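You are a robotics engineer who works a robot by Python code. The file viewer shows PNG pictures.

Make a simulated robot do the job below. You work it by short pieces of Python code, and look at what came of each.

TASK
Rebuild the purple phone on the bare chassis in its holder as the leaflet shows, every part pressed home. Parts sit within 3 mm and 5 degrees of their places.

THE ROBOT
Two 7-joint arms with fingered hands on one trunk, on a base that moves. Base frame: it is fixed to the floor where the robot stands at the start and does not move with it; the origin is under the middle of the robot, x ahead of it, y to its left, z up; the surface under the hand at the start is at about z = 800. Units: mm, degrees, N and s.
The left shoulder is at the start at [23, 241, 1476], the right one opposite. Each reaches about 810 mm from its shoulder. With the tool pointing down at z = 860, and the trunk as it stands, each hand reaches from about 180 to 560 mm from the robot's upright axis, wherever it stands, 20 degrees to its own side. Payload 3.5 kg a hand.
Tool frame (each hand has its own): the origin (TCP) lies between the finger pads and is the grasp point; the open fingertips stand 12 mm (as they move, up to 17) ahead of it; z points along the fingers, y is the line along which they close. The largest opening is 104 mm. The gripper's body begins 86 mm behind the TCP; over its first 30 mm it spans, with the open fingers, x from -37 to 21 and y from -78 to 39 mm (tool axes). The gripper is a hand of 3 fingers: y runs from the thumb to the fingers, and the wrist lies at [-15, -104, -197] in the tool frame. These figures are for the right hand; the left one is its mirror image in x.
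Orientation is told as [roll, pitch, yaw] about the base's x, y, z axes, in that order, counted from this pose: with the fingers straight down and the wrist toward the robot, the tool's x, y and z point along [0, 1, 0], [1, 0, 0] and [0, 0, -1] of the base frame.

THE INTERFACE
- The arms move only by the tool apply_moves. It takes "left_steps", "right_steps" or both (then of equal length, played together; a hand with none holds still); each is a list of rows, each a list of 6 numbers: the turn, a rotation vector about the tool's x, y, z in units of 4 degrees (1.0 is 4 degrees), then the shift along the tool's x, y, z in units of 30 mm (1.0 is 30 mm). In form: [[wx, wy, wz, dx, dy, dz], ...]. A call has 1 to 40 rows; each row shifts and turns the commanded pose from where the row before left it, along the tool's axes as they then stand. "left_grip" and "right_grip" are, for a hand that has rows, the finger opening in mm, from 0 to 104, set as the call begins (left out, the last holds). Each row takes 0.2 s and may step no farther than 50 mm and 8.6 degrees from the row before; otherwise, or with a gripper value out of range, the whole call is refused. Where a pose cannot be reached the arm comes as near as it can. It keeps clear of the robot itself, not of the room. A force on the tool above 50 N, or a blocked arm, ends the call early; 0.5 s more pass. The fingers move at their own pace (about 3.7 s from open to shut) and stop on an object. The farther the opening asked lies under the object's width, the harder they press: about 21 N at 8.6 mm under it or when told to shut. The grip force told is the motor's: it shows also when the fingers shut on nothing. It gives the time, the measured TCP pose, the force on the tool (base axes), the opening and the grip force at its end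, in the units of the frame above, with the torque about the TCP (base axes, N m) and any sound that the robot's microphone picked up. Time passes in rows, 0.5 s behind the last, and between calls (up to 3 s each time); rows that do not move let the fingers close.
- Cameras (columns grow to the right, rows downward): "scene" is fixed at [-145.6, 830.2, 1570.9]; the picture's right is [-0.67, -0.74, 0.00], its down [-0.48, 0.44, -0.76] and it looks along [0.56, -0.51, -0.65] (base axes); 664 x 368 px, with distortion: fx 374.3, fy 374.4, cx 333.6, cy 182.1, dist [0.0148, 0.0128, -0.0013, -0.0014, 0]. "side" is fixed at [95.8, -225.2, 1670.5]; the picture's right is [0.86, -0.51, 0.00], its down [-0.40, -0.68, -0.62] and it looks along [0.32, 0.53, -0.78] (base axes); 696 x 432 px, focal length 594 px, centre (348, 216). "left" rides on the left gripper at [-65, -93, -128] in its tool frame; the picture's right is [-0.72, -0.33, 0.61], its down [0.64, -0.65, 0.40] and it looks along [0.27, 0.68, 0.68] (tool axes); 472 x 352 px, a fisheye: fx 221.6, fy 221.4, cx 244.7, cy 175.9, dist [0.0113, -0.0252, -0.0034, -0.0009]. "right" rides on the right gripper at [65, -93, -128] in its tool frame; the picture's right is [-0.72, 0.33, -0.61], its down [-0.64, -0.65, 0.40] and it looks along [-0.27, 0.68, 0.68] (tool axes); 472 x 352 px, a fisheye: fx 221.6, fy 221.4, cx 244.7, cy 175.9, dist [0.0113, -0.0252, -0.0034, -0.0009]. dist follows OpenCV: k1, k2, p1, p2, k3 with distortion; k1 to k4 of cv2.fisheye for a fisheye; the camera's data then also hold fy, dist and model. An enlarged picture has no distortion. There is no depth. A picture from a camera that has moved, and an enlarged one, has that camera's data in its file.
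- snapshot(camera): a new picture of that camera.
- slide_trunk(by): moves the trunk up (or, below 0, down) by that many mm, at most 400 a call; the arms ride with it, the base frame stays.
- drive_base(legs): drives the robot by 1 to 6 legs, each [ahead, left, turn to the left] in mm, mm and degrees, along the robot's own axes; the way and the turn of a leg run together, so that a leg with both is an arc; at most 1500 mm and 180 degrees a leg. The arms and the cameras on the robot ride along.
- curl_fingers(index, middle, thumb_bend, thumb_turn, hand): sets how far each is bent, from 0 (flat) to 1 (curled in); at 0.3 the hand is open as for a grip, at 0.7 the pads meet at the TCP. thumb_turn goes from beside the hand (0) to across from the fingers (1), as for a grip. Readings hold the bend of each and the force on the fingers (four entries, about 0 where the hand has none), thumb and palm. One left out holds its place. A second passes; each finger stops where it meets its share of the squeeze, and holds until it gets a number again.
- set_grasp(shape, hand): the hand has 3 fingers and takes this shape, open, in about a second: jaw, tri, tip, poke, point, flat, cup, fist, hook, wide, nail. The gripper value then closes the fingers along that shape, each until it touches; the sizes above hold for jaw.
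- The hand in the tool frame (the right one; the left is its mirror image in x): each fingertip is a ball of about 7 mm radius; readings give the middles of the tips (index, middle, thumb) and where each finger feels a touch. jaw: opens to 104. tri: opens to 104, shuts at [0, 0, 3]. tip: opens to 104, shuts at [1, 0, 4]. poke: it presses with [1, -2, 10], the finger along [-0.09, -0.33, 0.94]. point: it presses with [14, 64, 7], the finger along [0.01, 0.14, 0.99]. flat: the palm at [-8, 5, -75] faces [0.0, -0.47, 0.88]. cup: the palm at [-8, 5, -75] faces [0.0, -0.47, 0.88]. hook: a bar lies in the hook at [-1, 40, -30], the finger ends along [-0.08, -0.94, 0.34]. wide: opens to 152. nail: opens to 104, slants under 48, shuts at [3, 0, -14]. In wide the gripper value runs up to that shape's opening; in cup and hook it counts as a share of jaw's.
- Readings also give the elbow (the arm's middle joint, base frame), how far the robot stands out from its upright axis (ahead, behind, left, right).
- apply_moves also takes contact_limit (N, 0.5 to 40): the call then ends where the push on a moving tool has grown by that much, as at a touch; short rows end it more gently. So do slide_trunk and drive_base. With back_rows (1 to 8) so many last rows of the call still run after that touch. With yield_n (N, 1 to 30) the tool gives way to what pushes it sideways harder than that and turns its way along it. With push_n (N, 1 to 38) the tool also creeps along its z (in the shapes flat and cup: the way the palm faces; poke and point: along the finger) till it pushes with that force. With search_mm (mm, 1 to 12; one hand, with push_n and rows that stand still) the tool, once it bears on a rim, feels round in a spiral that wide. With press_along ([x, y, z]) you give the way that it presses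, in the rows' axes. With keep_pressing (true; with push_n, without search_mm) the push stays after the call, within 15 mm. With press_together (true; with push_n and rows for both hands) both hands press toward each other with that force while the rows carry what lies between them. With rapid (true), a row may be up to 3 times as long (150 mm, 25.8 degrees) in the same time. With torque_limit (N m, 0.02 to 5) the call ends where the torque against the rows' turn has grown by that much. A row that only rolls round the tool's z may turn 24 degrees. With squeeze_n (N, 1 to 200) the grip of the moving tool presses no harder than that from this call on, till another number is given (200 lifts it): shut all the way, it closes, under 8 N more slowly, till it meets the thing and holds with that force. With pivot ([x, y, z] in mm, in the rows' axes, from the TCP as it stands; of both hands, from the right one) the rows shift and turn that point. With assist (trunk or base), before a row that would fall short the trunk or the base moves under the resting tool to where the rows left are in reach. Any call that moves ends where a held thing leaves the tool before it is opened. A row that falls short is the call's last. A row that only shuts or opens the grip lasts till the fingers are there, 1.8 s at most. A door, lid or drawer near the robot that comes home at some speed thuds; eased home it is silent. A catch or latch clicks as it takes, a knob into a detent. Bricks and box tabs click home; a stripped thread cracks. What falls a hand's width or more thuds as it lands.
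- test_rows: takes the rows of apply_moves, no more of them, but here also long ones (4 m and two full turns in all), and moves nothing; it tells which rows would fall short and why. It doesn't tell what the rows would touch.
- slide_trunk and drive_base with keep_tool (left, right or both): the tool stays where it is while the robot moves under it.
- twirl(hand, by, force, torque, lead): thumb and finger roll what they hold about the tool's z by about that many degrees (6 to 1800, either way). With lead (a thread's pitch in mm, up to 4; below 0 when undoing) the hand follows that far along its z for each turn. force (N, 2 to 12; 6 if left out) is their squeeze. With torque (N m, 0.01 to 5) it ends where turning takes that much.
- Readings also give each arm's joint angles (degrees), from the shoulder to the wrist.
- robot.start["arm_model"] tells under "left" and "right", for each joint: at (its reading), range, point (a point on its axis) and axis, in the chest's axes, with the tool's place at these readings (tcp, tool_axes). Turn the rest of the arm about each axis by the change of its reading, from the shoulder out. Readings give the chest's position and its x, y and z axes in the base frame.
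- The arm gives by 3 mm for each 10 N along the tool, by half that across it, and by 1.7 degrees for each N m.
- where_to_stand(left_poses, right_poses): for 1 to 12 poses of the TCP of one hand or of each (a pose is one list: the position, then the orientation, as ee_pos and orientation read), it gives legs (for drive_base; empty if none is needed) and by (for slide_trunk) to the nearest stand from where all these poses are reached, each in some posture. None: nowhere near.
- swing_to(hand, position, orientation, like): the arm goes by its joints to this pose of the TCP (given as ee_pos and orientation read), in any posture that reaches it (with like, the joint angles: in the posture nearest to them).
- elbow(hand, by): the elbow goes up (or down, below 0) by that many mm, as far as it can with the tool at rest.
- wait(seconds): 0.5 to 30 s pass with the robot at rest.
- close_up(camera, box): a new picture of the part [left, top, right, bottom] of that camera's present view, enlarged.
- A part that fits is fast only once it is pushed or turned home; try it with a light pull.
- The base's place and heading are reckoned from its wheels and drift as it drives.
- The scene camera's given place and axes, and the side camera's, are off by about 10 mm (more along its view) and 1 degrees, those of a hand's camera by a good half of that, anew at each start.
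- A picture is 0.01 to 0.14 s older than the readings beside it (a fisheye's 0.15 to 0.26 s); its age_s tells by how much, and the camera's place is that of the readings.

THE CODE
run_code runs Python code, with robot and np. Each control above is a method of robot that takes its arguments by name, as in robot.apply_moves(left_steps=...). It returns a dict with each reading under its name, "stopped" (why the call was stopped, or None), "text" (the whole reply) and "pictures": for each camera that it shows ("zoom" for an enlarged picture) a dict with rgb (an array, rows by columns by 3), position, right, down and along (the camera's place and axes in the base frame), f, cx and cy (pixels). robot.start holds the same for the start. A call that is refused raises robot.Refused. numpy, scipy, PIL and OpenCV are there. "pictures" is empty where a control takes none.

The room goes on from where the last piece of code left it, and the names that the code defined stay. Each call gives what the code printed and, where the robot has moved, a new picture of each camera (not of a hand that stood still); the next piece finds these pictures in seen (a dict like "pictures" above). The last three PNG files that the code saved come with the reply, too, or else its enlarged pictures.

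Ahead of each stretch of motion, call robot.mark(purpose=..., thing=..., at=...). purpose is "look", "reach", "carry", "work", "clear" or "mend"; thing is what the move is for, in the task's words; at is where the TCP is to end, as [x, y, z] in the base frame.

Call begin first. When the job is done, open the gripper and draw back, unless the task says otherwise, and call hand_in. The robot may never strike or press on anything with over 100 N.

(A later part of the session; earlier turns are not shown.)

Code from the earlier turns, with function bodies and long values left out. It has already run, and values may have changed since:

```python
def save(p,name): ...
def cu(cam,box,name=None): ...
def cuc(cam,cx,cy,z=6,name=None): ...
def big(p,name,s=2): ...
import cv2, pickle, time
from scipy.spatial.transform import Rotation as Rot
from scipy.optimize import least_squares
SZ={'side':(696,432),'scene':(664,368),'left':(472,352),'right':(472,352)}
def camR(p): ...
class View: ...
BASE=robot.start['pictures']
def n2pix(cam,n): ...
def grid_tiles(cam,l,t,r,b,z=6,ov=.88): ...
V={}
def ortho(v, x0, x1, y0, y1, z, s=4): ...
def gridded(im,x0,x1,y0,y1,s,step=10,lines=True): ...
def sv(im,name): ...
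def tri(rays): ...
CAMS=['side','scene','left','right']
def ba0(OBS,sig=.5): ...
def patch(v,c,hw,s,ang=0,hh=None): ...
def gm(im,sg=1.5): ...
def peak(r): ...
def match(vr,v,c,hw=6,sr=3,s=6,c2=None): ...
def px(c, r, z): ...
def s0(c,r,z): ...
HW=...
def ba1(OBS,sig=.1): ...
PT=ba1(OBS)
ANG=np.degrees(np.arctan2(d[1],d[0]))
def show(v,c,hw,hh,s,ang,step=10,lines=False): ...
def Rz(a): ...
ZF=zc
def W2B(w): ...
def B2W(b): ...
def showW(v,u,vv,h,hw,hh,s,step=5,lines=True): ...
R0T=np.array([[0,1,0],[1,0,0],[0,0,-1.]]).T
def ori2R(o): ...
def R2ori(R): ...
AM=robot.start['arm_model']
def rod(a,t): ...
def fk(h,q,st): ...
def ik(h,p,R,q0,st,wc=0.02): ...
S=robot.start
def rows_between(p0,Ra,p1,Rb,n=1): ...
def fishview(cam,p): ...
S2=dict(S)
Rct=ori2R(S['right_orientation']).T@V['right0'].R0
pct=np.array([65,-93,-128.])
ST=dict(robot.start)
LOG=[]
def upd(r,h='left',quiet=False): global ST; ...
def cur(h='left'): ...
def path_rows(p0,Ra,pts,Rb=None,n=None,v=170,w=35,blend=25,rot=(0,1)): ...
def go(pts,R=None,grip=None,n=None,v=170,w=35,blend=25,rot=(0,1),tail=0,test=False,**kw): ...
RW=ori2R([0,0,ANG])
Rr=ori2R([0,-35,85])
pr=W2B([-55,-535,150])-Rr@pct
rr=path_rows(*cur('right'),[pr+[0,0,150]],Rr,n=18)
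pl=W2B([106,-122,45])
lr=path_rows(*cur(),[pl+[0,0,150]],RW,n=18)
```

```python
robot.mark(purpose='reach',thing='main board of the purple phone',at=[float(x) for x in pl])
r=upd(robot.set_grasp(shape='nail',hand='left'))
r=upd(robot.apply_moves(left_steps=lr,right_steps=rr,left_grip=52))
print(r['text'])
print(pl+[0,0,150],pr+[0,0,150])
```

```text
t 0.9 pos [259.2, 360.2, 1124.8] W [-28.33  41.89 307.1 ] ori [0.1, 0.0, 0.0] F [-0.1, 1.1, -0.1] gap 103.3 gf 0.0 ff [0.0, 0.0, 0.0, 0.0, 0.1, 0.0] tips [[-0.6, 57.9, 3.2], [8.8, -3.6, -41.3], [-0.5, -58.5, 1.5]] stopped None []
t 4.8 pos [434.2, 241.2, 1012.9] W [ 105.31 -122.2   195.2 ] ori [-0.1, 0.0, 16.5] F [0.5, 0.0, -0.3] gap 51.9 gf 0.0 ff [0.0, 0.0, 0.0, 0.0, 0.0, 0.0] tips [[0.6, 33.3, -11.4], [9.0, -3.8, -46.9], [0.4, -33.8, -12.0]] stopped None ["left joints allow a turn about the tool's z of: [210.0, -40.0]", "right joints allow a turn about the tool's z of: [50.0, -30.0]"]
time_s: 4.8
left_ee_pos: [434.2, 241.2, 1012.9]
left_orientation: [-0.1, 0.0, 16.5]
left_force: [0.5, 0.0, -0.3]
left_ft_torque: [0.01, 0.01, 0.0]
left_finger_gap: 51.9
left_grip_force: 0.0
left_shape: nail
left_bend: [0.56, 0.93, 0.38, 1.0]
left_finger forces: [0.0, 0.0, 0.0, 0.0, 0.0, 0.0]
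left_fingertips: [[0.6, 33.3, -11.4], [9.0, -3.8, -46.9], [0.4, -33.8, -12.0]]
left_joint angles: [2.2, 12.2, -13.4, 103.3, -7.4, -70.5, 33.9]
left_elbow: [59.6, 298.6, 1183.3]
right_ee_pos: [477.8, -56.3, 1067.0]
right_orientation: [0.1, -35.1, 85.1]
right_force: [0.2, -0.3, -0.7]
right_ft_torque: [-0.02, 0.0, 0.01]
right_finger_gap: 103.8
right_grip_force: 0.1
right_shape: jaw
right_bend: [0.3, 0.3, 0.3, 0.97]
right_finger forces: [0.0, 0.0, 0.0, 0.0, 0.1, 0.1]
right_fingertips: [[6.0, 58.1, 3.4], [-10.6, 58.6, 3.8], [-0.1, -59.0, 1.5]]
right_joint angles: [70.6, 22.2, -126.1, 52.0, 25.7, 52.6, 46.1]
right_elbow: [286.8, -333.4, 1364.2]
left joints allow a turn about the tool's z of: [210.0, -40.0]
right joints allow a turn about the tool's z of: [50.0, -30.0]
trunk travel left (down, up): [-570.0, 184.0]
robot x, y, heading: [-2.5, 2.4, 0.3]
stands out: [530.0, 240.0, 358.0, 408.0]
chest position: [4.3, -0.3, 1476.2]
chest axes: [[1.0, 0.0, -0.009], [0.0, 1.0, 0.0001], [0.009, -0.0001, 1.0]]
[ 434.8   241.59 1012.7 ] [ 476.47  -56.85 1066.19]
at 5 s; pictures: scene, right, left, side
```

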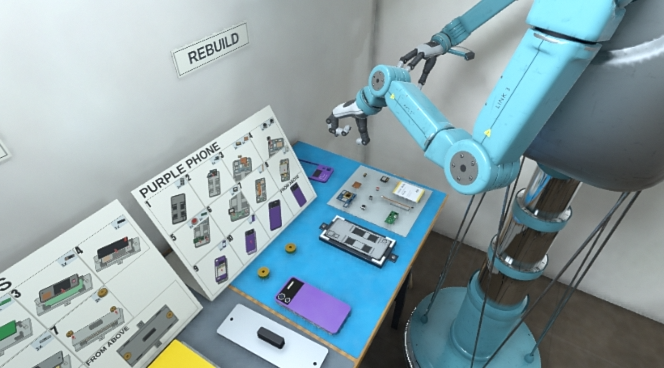

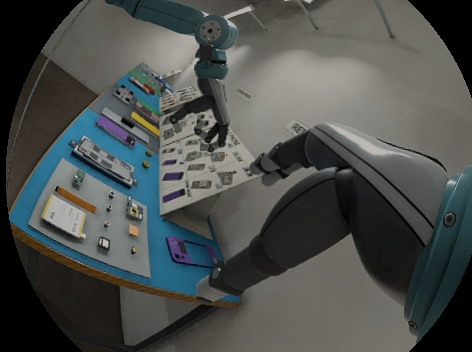

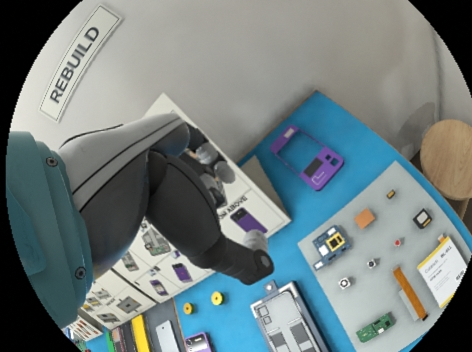

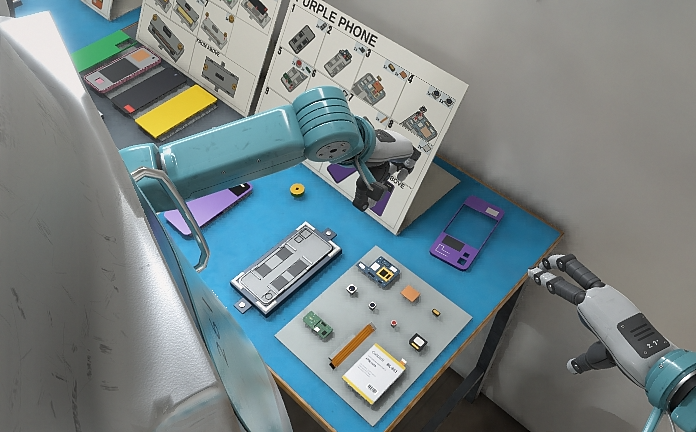

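```python
def camnow(cam):
    if cam in('side','scene'): return View(cam,[BASE[cam]])
    p,R=cur(cam); S0=robot.start; R00=ori2R(S0[cam+'_orientation']); v0=V[cam+'0']
    Rc=R@R00.T@v0.R0; pc=p+R@R00.T@(v0.p0-np.array(S0[cam+'_ee_pos']))
    return View(cam,[dict(position=pc,right=Rc[:,0],down=Rc[:,1],along=Rc[:,2])])
def look(cam,pts,z=None):
    v=camnow(cam); tiles=[]
    for P in np.atleast_2d(pts):
        n=v.norm(P); ok=False
        for t in tiles:
            u=n*t['f']+[t['cx'],t['cy']]; h,w=t['rgb'].shape[:2]
            if 70<u[0]<w-70 and 70<u[1]<h-70: ok=True
        if ok: continue
        uv=n2pix(cam,n); W,H=SZ[cam]
        if not(5<uv[0]<W-5 and 5<uv[1]<H-5): continue
        zz=z or (6 if cam in('side','scene') else 7*(1+n@n)**.7)
        if cam in('left','right'):
            hw=W/zz/2; hw=max(hw,8)
            tiles.append(cu(cam,[float(round(x)) for x in (max(0,uv[0]-hw),max(0,uv[1]-hw),min(W,uv[0]+hw),min(H,uv[1]+hw))]))
        else: tiles.append(cuc(cam,float(round(uv[0])),float(round(uv[1])),zz))
    return View(cam,tiles,dict(ST))
def upright(v,c,hw,hh,s):
    p,_=v.pose(); d=np.asarray(c)-p; d/=np.linalg.norm(d); r=np.cross(d,[0,0,1]); r/=np.linalg.norm(r); dn=np.cross(d,r)
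    A=(np.arange(int(2*hw*s))+.5)/s-hw; Bv=(np.arange(int(2*hh*s))+.5)/s-hh
    return v.sample(np.asarray(c)+A[None,:,None]*r+Bv[:,None,None]*dn)
def toolplane(v,y0,y1,z0,z1,s,x=0.5,st=None,step=5):
    st=st or v.state; p=np.array(st['left_ee_pos']); R=ori2R(st['left_orientation'])
    Y=y0+(np.arange(int((y1-y0)*s))+.5)/s; Z=z0+(np.arange(int((z1-z0)*s))+.5)/s
    im=v.sample(p+x*R[:,0]+Y[None,:,None]*R[:,1]+Z[:,None,None]*R[:,2])
    if v.cam=='right': im=np.clip(255*(im/255.)**.7*1.15,0,255).astype(np.uint8)
    im=gridded(im,-z1,-z0,-y1,-y0,s,step)
    for t in st['left_fingertips'][::2]: cv2.circle(im,(int((t[1]-y0)*s),int((t[2]-z0)*s)),int(7.3*s),(0,255,0),1,cv2.LINE_AA)
    return im
pts=[PT[n] for n in PT]
V['left1']=look('left',pts); V['right1']=look('right',pts)
p,R=cur(); tp=[p+R@t for t in ST['left_fingertips'][::2]]
H1={c:look(c,tp) for c in CAMS}
sv(np.vstack([toolplane(H1[c],-55,55,-40,8,9) for c in ['right','scene','side']]),'a.png')
big(cuc('side',425,115),'b.png')
```

```text
at 5 s; pictures: a.png, b.png
```

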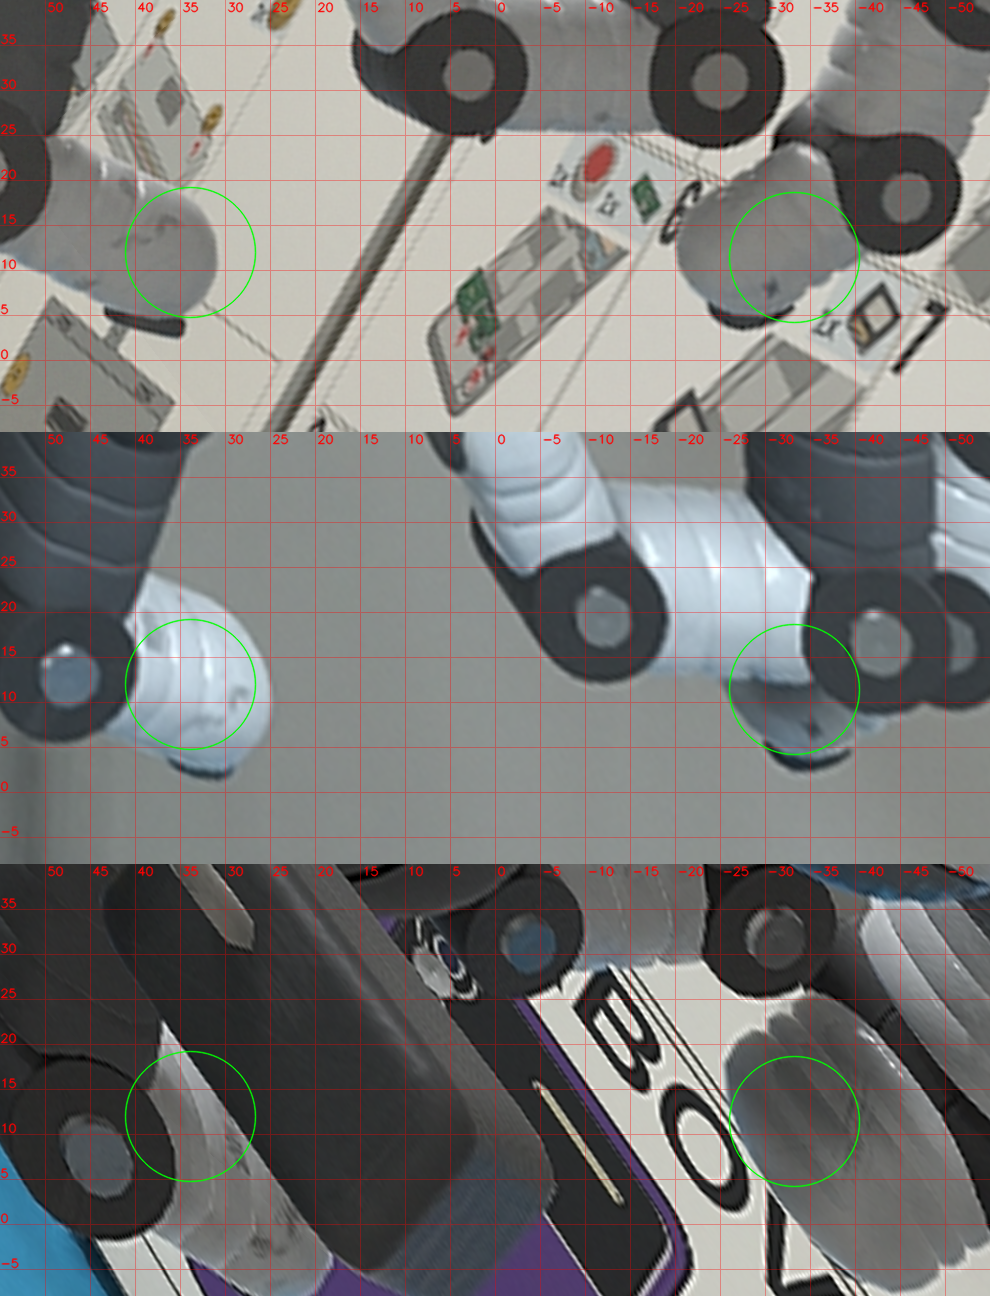

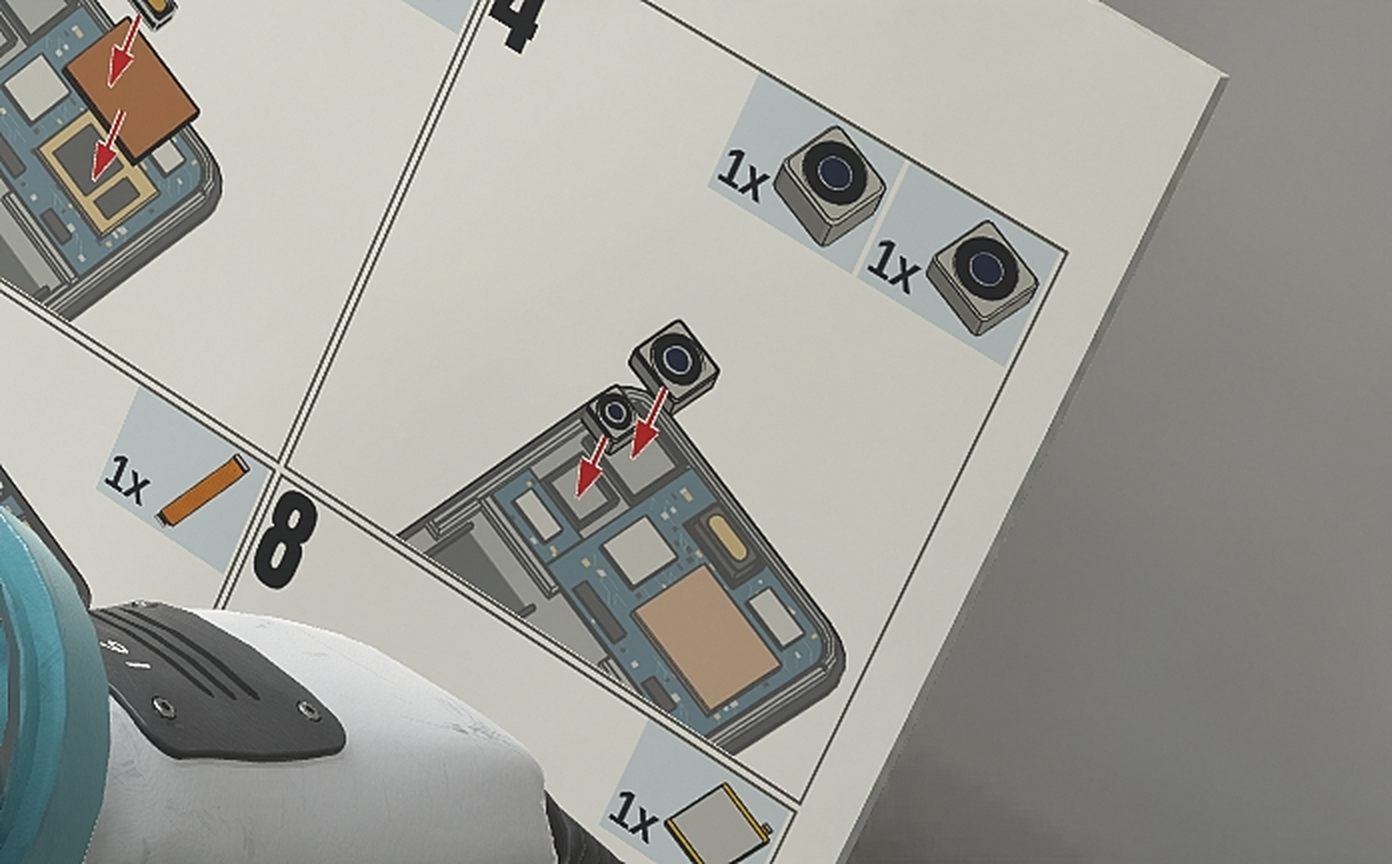

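```python
r=upd(robot.slide_trunk(by=-150)); print(r['text'])
V['left2']=look('left',pts); V['right2']=look('right',pts)
p,R=cur(); tp=[p+R@t for t in ST['left_fingertips'][::2]]
H2={c:look(c,tp) for c in CAMS}
```

```text
t 7.2 pos [434.3, 240.8, 863.6] W [ 105.29 -122.61   45.9 ] ori [-0.2, -0.1, 16.5] F [0.2, 0.1, -0.5] gap 51.9 gf 0.1 ff [0.0, 0.1, 0.1, 0.0, 0.1, 0.0] tips [[0.6, 33.3, -11.4], [9.0, -3.8, -46.9], [0.4, -33.8, -12.0]] stopped None []
time_s: 7.2
left_ee_pos: [434.3, 240.8, 863.6]
left_orientation: [-0.2, -0.1, 16.5]
left_force: [0.2, 0.1, -0.5]
left_ft_torque: [0.01, 0.02, 0.0]
left_finger_gap: 51.9
left_grip_force: 0.1
left_shape: nail
left_bend: [0.56, 0.93, 0.38, 1.0]
left_finger forces: [0.0, 0.1, 0.1, 0.0, 0.1, 0.0]
left_fingertips: [[0.6, 33.3, -11.4], [9.0, -3.8, -46.9], [0.4, -33.8, -12.0]]
left_joint angles: [0.5, 3.3, -5.4, 106.6, -11.2, -69.4, 23.7]
left_elbow: [56.7, 255.6, 1021.9]
right_ee_pos: [476.1, -56.1, 918.1]
right_orientation: [0.1, -35.0, 84.9]
right_force: [0.1, 0.4, 0.4]
right_ft_torque: [-0.04, 0.0, 0.01]
right_finger_gap: 103.8
right_grip_force: 0.0
right_shape: jaw
right_bend: [0.3, 0.3, 0.3, 0.97]
right_finger forces: [0.1, 0.0, 0.0, 0.1, 0.0, 0.0]
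right_fingertips: [[6.0, 58.1, 3.4], [-10.6, 58.6, 3.8], [-0.1, -59.0, 1.5]]
right_joint angles: [61.6, 29.9, -97.6, 59.3, -7.4, 46.7, 60.9]
right_elbow: [273.7, -365.0, 1179.8]
trunk travel left (down, up): [-420.0, 334.0]
robot x, y, heading: [-2.5, 2.4, 0.3]
stands out: [528.0, 240.0, 304.0, 433.0]
chest position: [18.6, 0.6, 1325.7]
chest axes: [[0.9987, 0.0, -0.0515], [0.0, 1.0, -0.0001], [0.0515, 0.0001, 0.9987]]
at 7 s; pictures: scene, right, left, side, 232_zoom.png, 233_zoom.png, 234_zoom.png
```

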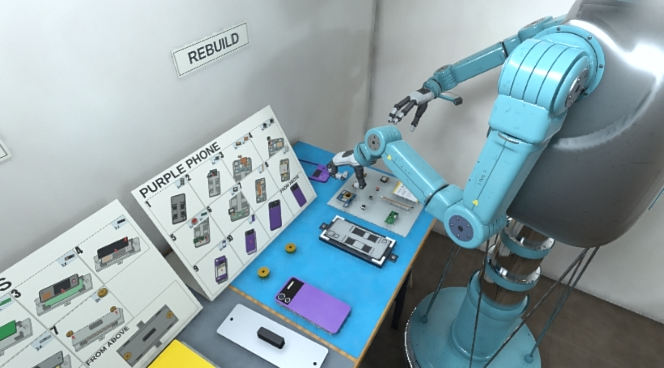

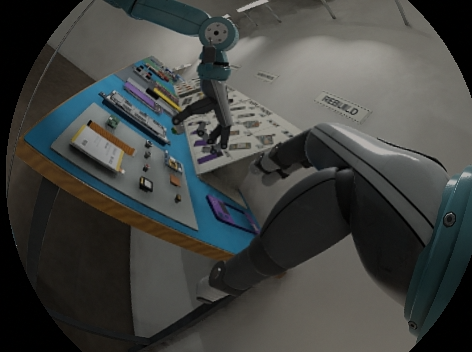

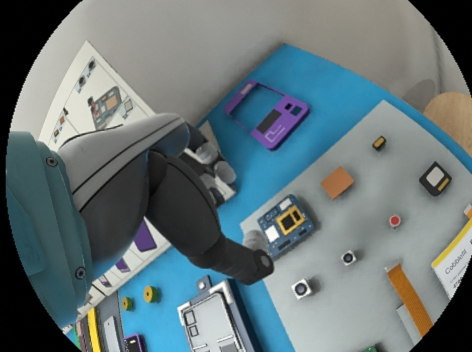

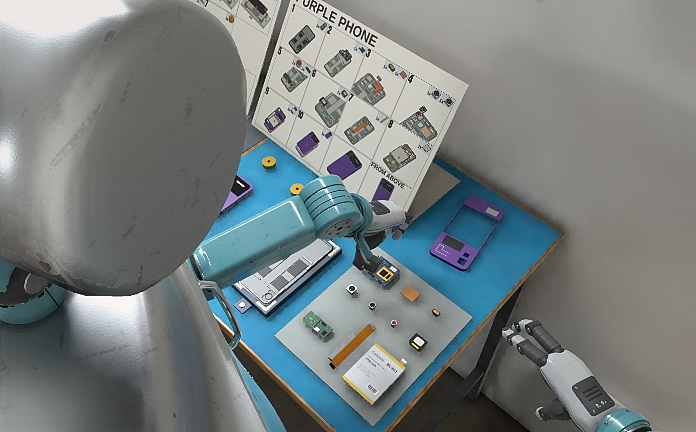

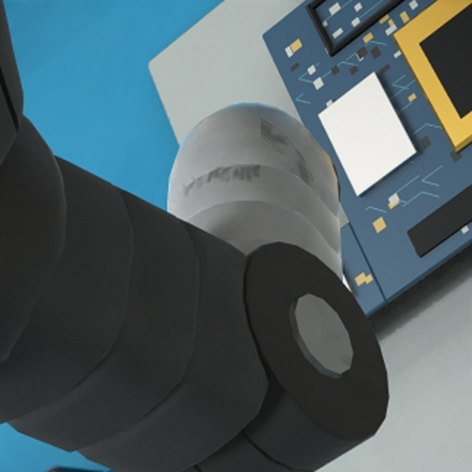

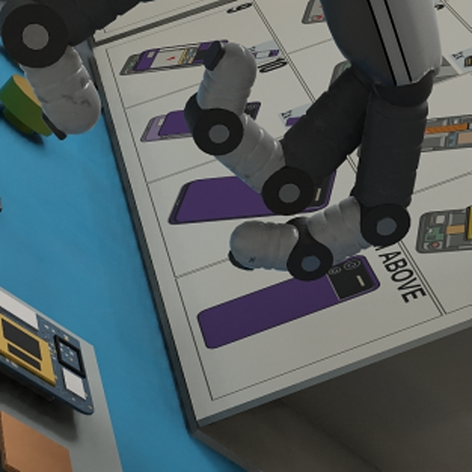

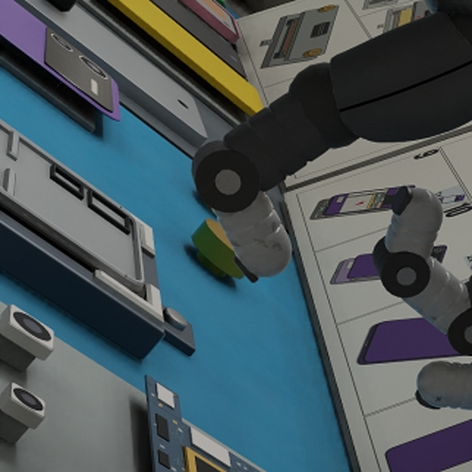

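```python
REF={n:V['side0'] for n in PT}
def pnp(v,names=None,srs=(9,3,1.5),verbose=True,thr=.5,prior=(1.,8.)):
    names=names or list(PT); pi,Ri=v.pose()
    for sr in srs:
        ob={}
        for n in names:
            q,m=match(REF[n],v,PT[n],HW.get(n,6),sr,6 if sr<4 else 3)
            if q is not None and m>thr: ob[n]=v.norm(q)
        if len(ob)<3: print('pnp fail',len(ob)); return None
        p0,R0=v.pose(); X=np.array([PT[n] for n in ob]); D=np.c_[np.array(list(ob.values())),np.ones(len(ob))]; D/=np.linalg.norm(D,axis=1)[:,None]
        def res(x):
            R=R0@Rot.from_rotvec(np.radians(x[:3])).as_matrix(); q=(X-p0-x[3:])@R
            return np.r_[np.cross(D,q).ravel()/.15,np.degrees(Rot.from_matrix(Ri.T@R).as_rotvec())/prior[0],(p0+x[3:]-pi)/prior[1]]
        s=least_squares(res,np.zeros(6),loss='soft_l1'); s=least_squares(res,s.x,loss='cauchy')
        v.fix=(p0+s.x[3:],R0@Rot.from_rotvec(np.radians(s.x[:3])).as_matrix())
    e=np.linalg.norm(s.fun[:-6].reshape(-1,3),axis=1)*.15
    if verbose: print(v.cam,'n',len(ob),'med',np.median(e).round(3),'inl',(e<.3).sum(),'dp',v.fix[0]-pi,'drot',np.degrees(Rot.from_matrix(v.fix[1]@Ri.T).as_rotvec()))
    v.ob={n:o for (n,o),ee in zip(ob.items(),e) if ee<.35}
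    return v.ob
for k in ['left1','left2','right1','right2']: pnp(V[k])
for H,i in [(H1,'1'),(H2,'2')]:
    for c in ['left','right']: H[c].fix=V[c+i].fix
sv(np.vstack([toolplane(H1['right'],-55,55,-40,8,12),toolplane(H2['right'],-55,55,-40,8,12)]),'a.png')
```

```text
left n 40 med 0.059 inl 40 dp [-3.33  1.14  2.43] drot [ 0.13  0.05 -0.16]
left n 29 med 0.048 inl 28 dp [-0.31 -1.87  0.71] drot [-0.   -0.02  0.08]
right n 44 med 0.114 inl 42 dp [-2.5   1.44  2.63] drot [-0.24  0.21 -1.01]
right n 37 med 0.09 inl 34 dp [-1.01 -1.14  0.54] drot [ 0.   -0.11 -0.1 ]
at 7 s; pictures: a.png
```

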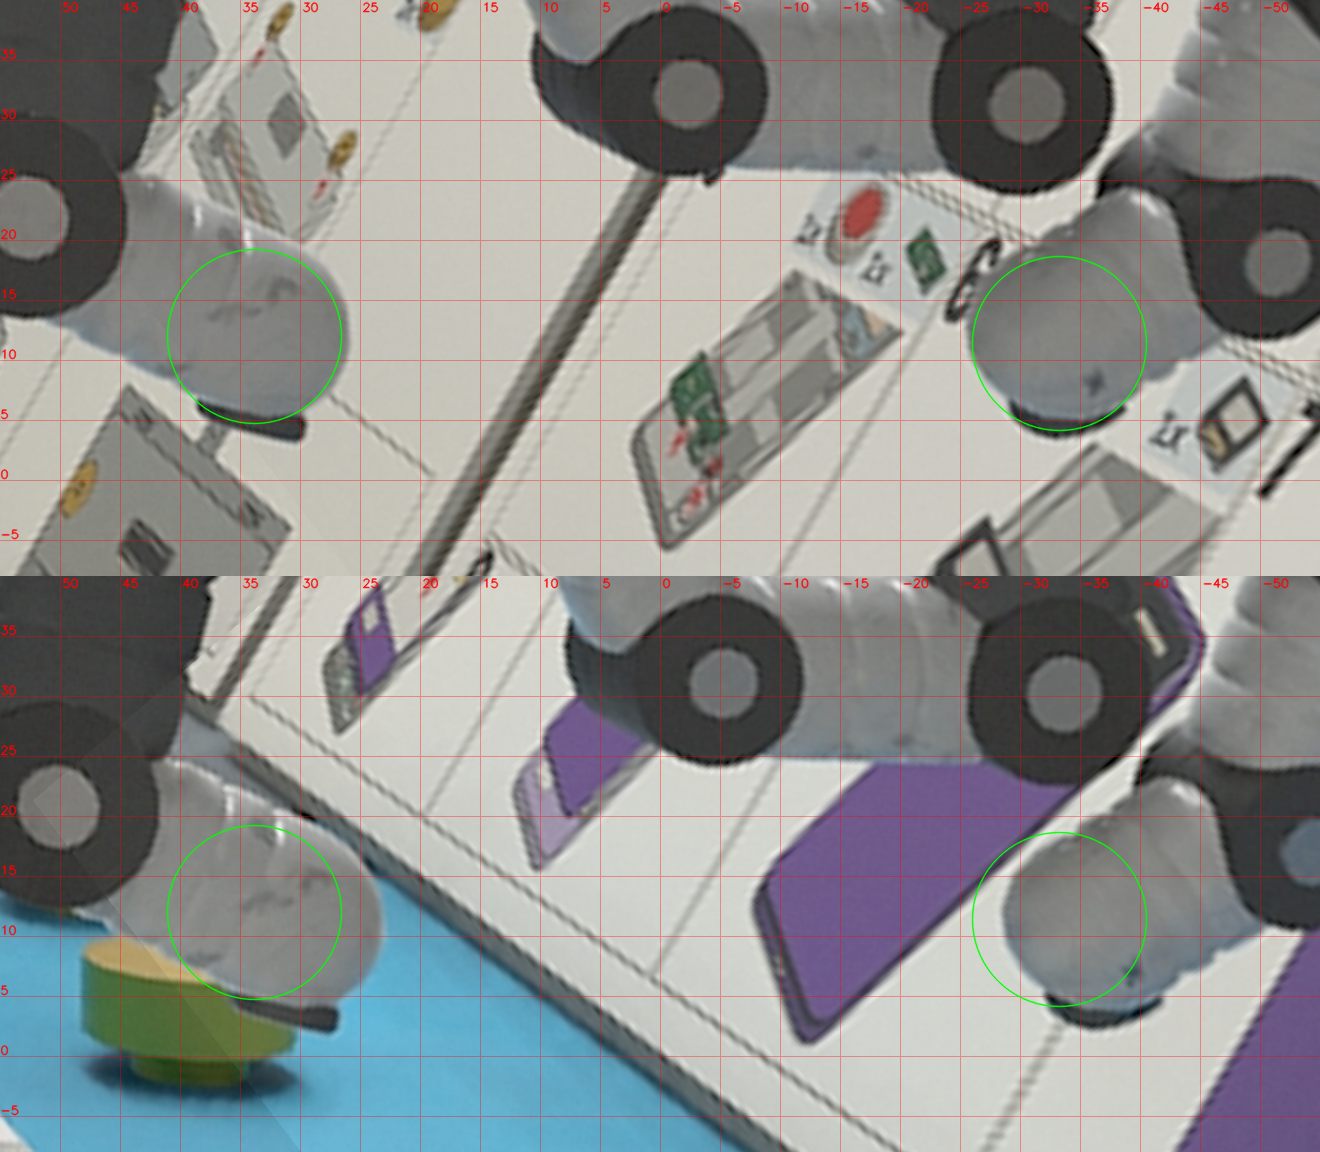

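```python
def bright(im): return np.clip(255*(im/255.)**.7*1.15,0,255).astype(np.uint8)
# hand-eye: tool pose in the left camera frame
pc,Rc=V['left1'].fix; st=V['left1'].state
HE=[Rc.T@(np.array(st['left_ee_pos'])-pc), Rc.T@ori2R(st['left_orientation'])]
def toolpose(vl):
    pc,Rc=vl.pose(); return pc+Rc@HE[0], Rc@HE[1]
RB=[7.1,7.1,7.6]
def ballviews(H,vl,s=14,hw=12):
    p,R=toolpose(vl); rows=[]
    for i in (0,2):
        c=p+R@vl.state['left_fingertips'][i]; row=[]
        for cam in CAMS:
            im=upright(H[cam],c,hw,hw,s)
            if cam=='right': im=bright(im)
            for a in np.radians(np.arange(0,360,10)): cv2.circle(im,(int(round((hw+RB[i]*np.cos(a))*s-.5)),int(round((hw+RB[i]*np.sin(a))*s-.5))),1,(255,0,0),-1)
            row.append(im)
        rows.append(np.hstack(row))
    return np.vstack(rows)
sv(np.vstack([ballviews(H1,V['left1']),ballviews(H2,V['left2'])]),'a.png')
for k in ['left0','left1','left2']:
    p,R=toolpose(V[k]); print(p-V[k].state['left_ee_pos'],R2ori(R),V[k].state['left_orientation'])
```

```text
[ 2.84 -2.99 -1.77] [-0.07 -0.01  0.21] [0.1, 0.0, 0.0]
[0. 0. 0.] [-0.1  0.  16.5] [-0.1, 0.0, 16.5]
[ 2.77 -2.51 -0.73] [-0.29 -0.05 16.69] [-0.2, -0.1, 16.5]
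at 7 s; pictures: a.png
```

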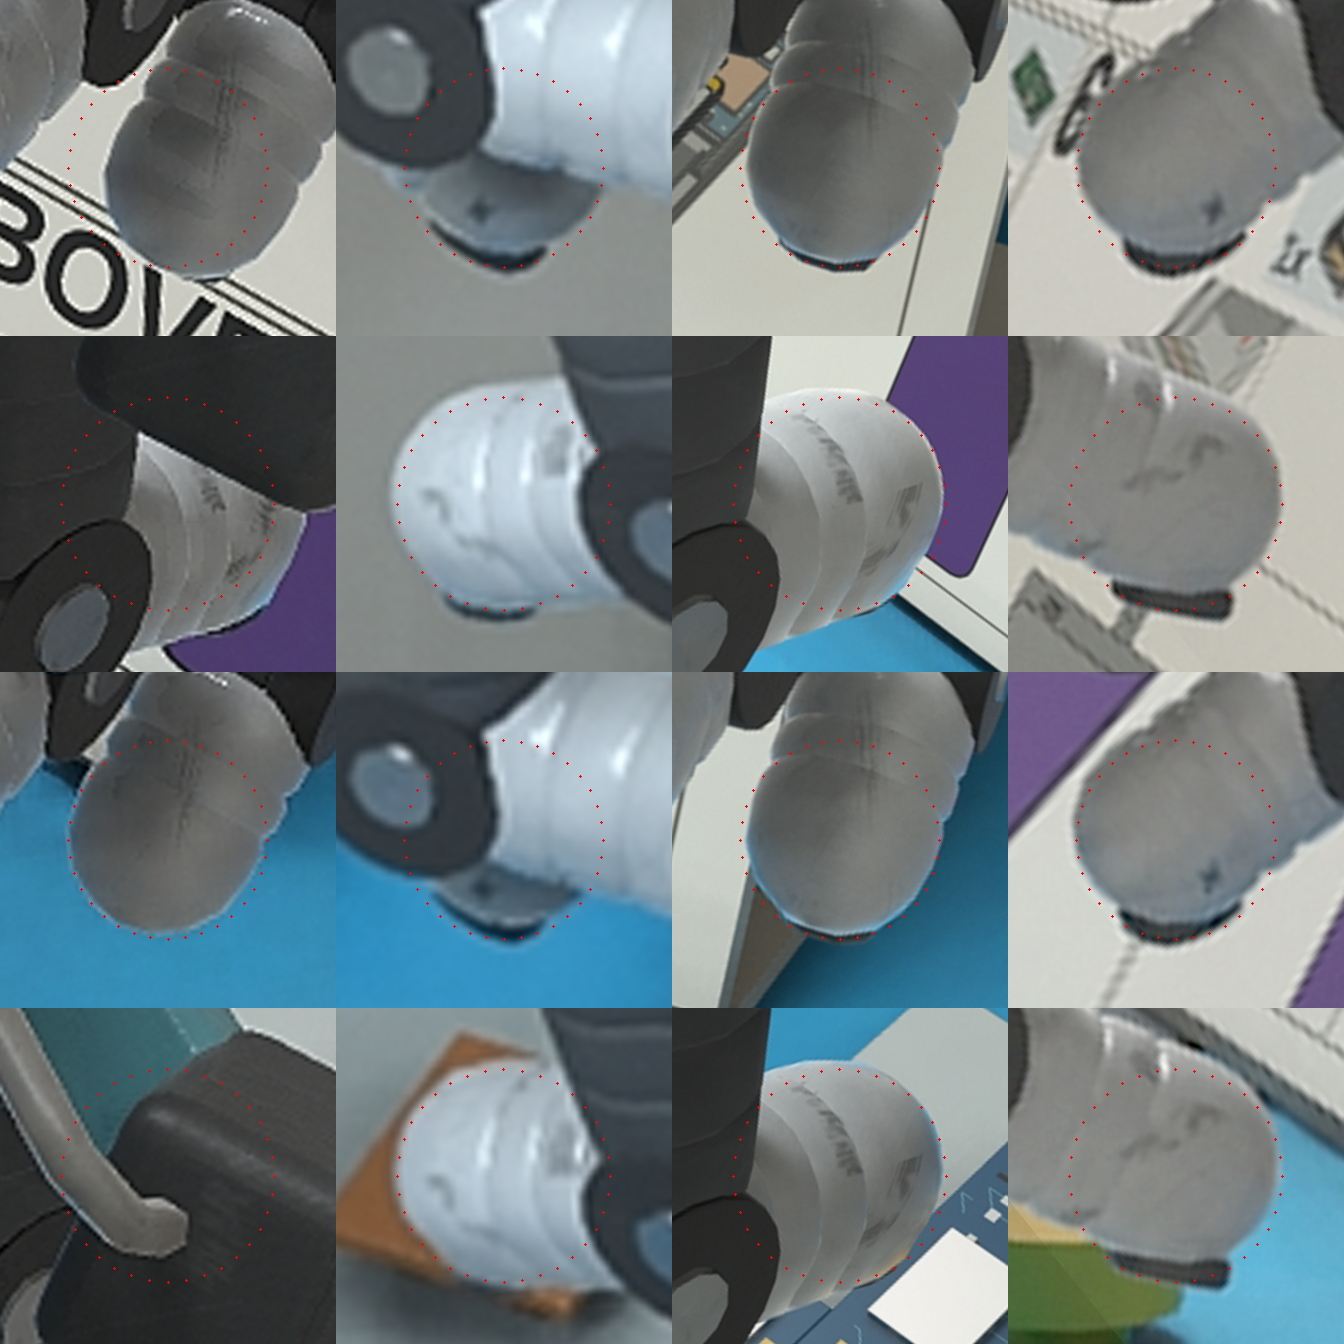

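```python
for H in (H1,H2):
    for c in ('side','scene'): print(c,[(t['position'],t['f'],t['cx'],t['cy']) for t in H[c].tiles])
p,R=toolpose(V['left1']); c=p+R@np.array([0,33,-11.])
a=np.hstack([upright(H1['side'],c,40,30,8),upright(V['side0'],c,40,30,8)])
p,R=toolpose(V['left2']); c=p+R@np.array([0,33,-11.])
b=np.hstack([upright(H2['side'],c,40,30,8),upright(V['side0'],c,40,30,8)])
sv(np.vstack([a,b]),'a.png')
for k in ['left0','left1','left2','right0','right1','right2']:
    st=V[k].state;h=V[k].cam; R=ori2R(st[h+'_orientation']); print(k,R.T@(V[k].p0-st[h+'_ee_pos']),np.degrees(Rot.from_matrix(R.T@V[k].R0).as_rotvec()))
```

```text
side [(array([  95.8, -225.2, 1670.5]), 3560.7, 36.0, 456.0), (array([  95.8, -225.2, 1670.5]), 3560.7, 216.0, 306.0)]
scene [(array([-145.6,  830.2, 1570.9]), 2247.1, 317.4, 473.2)]
side [(array([  95.8, -225.2, 1670.5]), 3560.7, 72.0, 96.0)]
scene [(array([-145.6,  830.2, 1570.9]), 2247.1, 317.4, 209.6)]
left0 [ -65.88  -92.3  -128.52] [ -38.78  -47.88 -134.49]
left1 [ -64.92  -92.48 -127.69] [ -38.78  -47.88 -134.43]
left2 [ -64.52  -92.28 -128.84] [ -38.78  -47.77 -134.37]
right0 [  64.07  -91.2  -129.51] [-38.75  48.09 134.45]
right1 [  66.69  -92.05 -129.12] [-39.02  47.88 134.4 ]
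right2 [  63.14  -92.92 -128.68] [-38.88  47.91 134.39]
at 7 s; pictures: a.png
```

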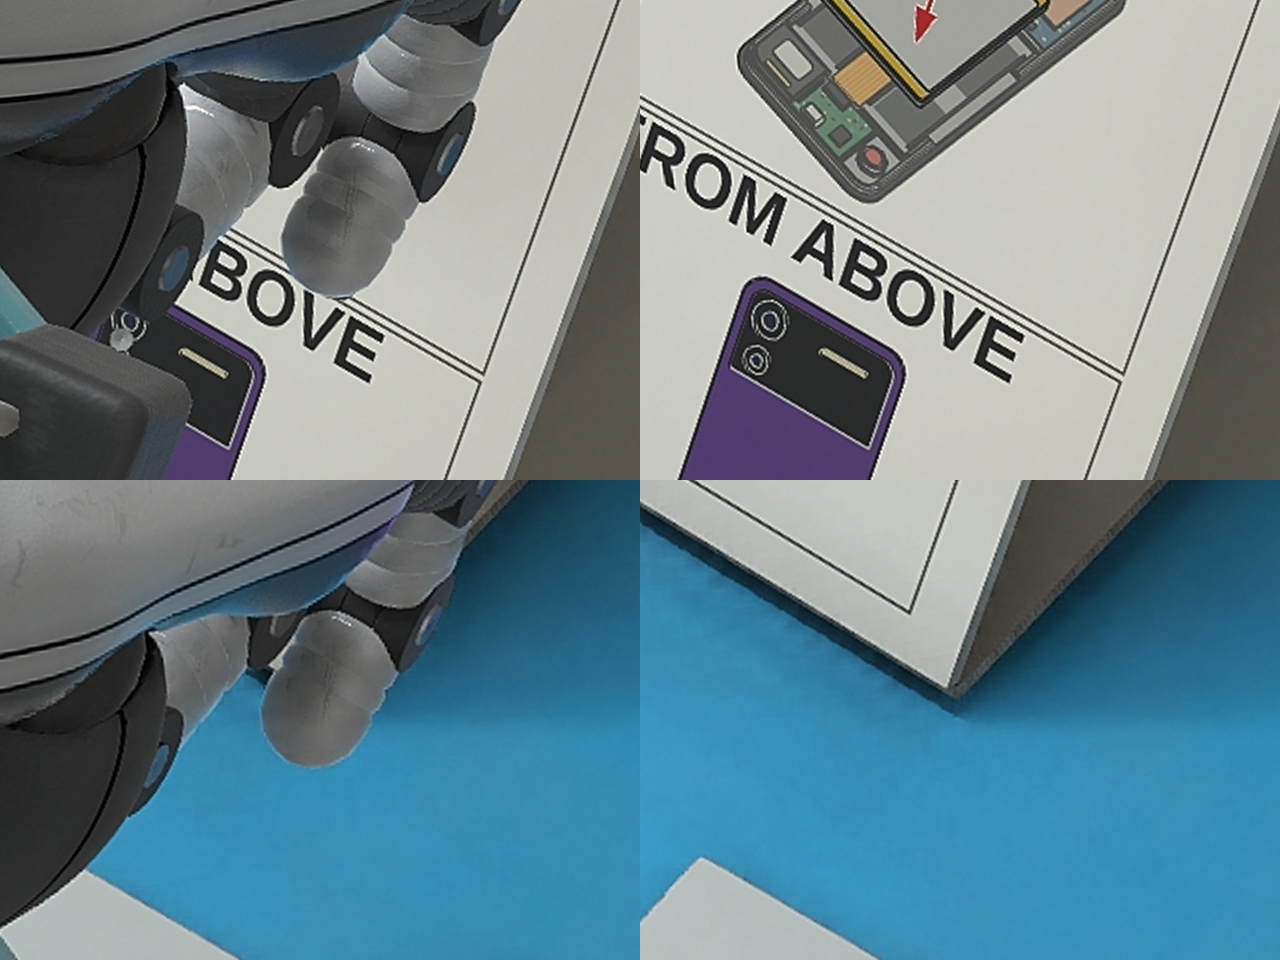

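```python
STATIC=set(PT)
def visible(cam,P,rmax=1.45):
    v=camnow(cam); p,R=v.pose(); q=(P-p)@R
    if q[2]<=0: return False
    n=q[:2]/q[2]; uv=n2pix(cam,n); return np.linalg.norm(n)<rmax and 15<uv[0]<457 and 12<uv[1]<340
def sense(extra=[],verbose=True):
    global TP,TR,VL
    names=[n for n in STATIC if visible('left',PT[n]) and np.linalg.norm(PT[n]-cur()[0])<330]
    p,R=cur(); tp=[p+OFF+R@t for t in ST['left_fingertips'][::2]]
    VL=look('left',list(extra)+tp+[PT[n] for n in names]); pnp(VL,names,verbose=verbose)
    TP,TR=toolpose(VL); print('true W',B2W(TP),'ori',R2ori(TR)-[0,0,ANG],'off',TP-p)
    return VL
OFF=np.array([2.8,-2.6,-1.0])
TP,TR=toolpose(V['left2'])
def mv(ws,R=None,grip=None,n=None,v=170,w=35,blend=25,rot=(0,1),tail=1,test=False,**kw):
    # move from the believed true pose TP,TR through work-frame points
    global TP,TR
    P=[W2B(x) for x in ws]; rows=path_rows(TP,TR,P,R,n,v,w,blend,rot)+[[0.]*6]*tail
    if test: print(len(rows),robot.test_rows(left_steps=rows)['text']); return
    if grip is not None: kw['left_grip']=grip
    r=upd(robot.apply_moves(left_steps=rows,**kw))
    if r['stopped'] is None: TP=P[-1]; TR=TR if R is None else R
    else: TP=cur()[0]+OFF; TR=cur()[1]
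    return r
def mark(purpose,thing,w): robot.mark(purpose=purpose,thing=thing,at=[round(float(x),1) for x in W2B(w)-OFF])
def rightview(pts):
    names=[n for n in STATIC if np.linalg.norm(PT[n]-np.mean(pts,0))<150]
    v=look('right',list(pts)+[PT[n] for n in names]); v.fix=RFIX; pnp(v,names,srs=(3,1.5),prior=(.15,.7)); return v
RFIX=V['right2'].fix
def profile(v,u0,u1,h0,h1,vv,s=12,step=5):
    U=u0+(np.arange(int((u1-u0)*s))+.5)/s; Hh=h1-(np.arange(int((h1-h0)*s))+.5)/s
    im=v.sample(W2B(np.stack(np.broadcast_arrays(U[None,:],np.full((1,1),float(vv)),Hh[:,None]),-1)))
    if v.cam=='right': im=bright(im)
    return gridded(im,h0,h1,-u1,-u0,s,step)
mark('reach','main board',[106,-123,-4])
mv([[106,-123,-4]],RW,grip=44,v=80,tail=2)
sense()
vr=rightview([W2B([85,-123,0]),W2B([127,-123,0])])
sv(profile(vr,66,146,-15,20,-122.5,16),'a.png')
```

```text
t 9.0 pos [432.6, 244.3, 815.2] W [ 104.66 -118.77   -2.5 ] ori [0.3, 0.1, 16.5] F [0.0, -0.1, 0.2] gap 43.8 gf 0.0 ff [0.1, 0.1, 0.0, 0.0, 0.0, 0.0] tips [[-1.3, 29.2, -13.6], [9.0, -3.8, -46.9], [-1.4, -30.0, -15.0]] stopped None ['left_mean force: [0.36, 0.27, -0.11]', 'right_mean force: [0.25, 0.12, 0.24]', "left joints allow a turn about the tool's z of: [160.0, -30.0]"]
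left n 19 med 0.06 inl 17 dp [-0.86 -0.28  2.01] drot [-0.    0.06  0.04]
true W [ 106.09 -122.69   -3.3 ] ori [0.2  0.19 0.13] off [ 2.49 -3.35 -0.8 ]
right n 16 med 0.1 inl 15 dp [-0.61 -0.48  0.06] drot [ 0.03  0.08 -0.02]
at 9 s; pictures: scene, left, side, a.png
```

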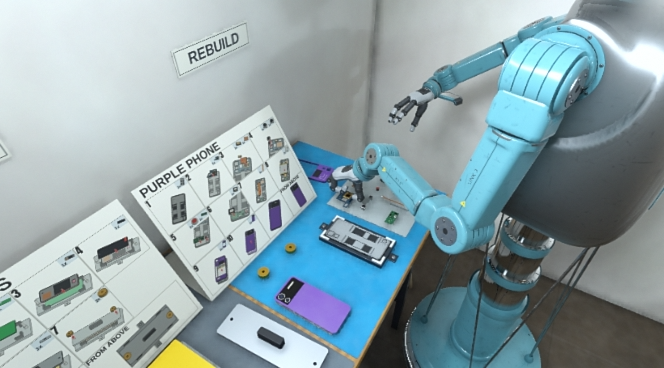

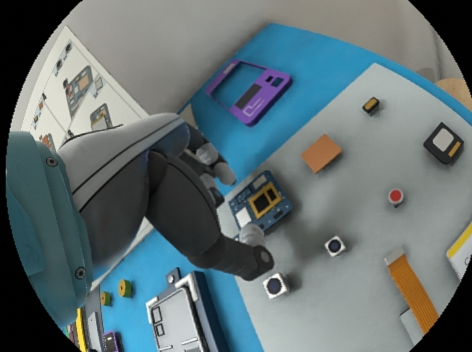

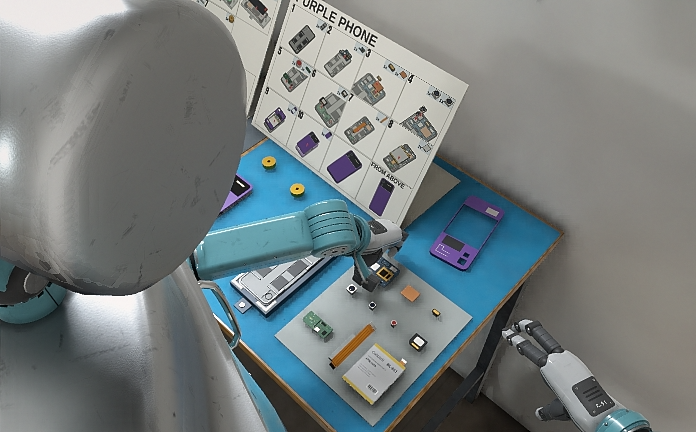

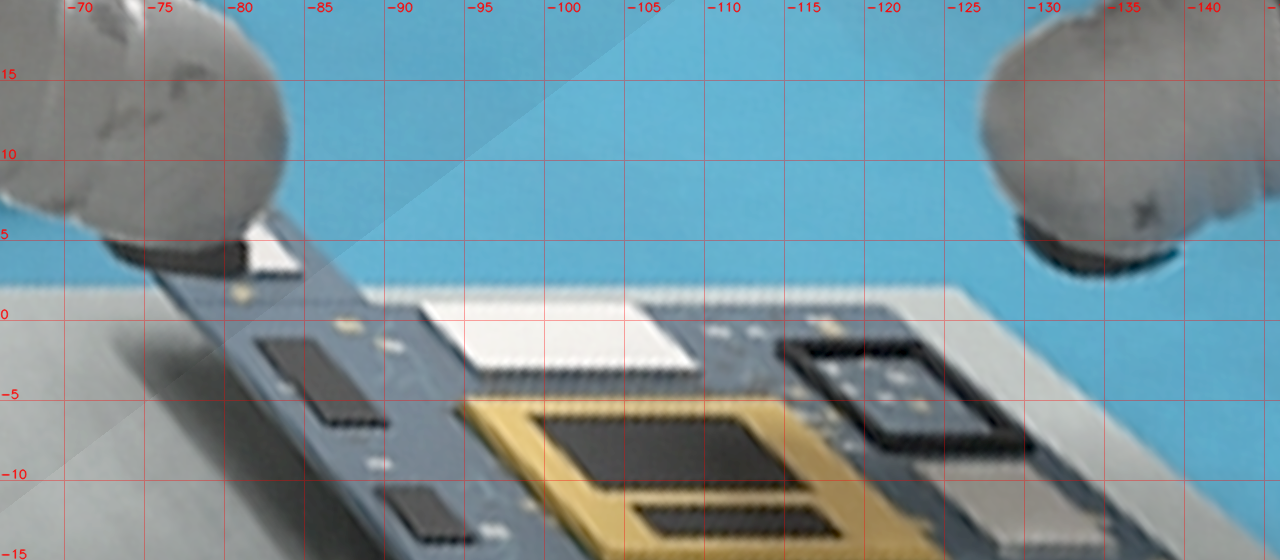

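```python
mark('reach','main board',[106,-122.5,-13.9])
mv([[106.05,-122.5,-13.9]],n=4,contact_limit=3,tail=0)
def grip(g,n=1,**kw): return upd(robot.apply_moves(left_steps=[[0.]*6]*n,left_grip=g,**kw))
r=grip(0,4,squeeze_n=5)
for n in list(STATIC):
    if n.startswith('mb'): STATIC.discard(n)
sense([W2B([106,-125,-5])])
vr=rightview([W2B([85,-123,0]),W2B([127,-123,0])])
sv(profile(vr,66,146,-15,20,-124,16),'a.png')
sv(upright(VL,W2B([103,-125,-3]),35,25,16),'b.png')
```

```text
t 10.2 pos [433.2, 245.7, 803.2] W [ 105.64 -117.6   -14.5 ] ori [0.3, 0.1, 16.5] F [-1.3, 0.6, -0.5] gap 43.8 gf 0.1 ff [0.0, 0.0, 0.0, 0.0, 0.0, 0.0] tips [[-1.3, 29.2, -13.6], [9.0, -3.8, -46.9], [-1.4, -30.0, -15.0]] stopped None ["left joints allow a turn about the tool's z of: [150.0, -30.0]"]
t 11.6 pos [433.3, 243.6, 802.7] W [ 105.14 -119.64  -15.  ] ori [0.3, 0.1, 16.5] F [0.5, 0.5, 0.5] gap 40.3 gf 5.1 ff [6.1, 0.0, 0.1, 0.0, 6.1, 0.0] tips [[-1.6, 27.1, -14.1], [8.5, -3.6, -53.3], [0.0, -28.5, -15.5]] stopped None ['left_mean force: [-0.35, -0.06, 1.31]', 'left_touch: [[0.6, 22.9, -8.6], -, [-3.0, -22.4, -9.2]]', 'right_mean force: [-0.11, 0.25, 0.11]', "left joints allow a turn about the tool's z of: [150.0, -30.0]"]
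left n 14 med 0.079 inl 12 dp [-0.61 -0.67  1.88] drot [-0.05  0.1   0.06]
true W [ 106.69 -122.04  -15.27] ori [0.21 0.15 0.08] off [ 2.18 -1.85 -0.27]
right n 10 med 0.055 inl 10 dp [-0.62 -0.54 -0.44] drot [0.09 0.1  0.04]
at 12 s; pictures: scene, left, side, a.png, b.png
```

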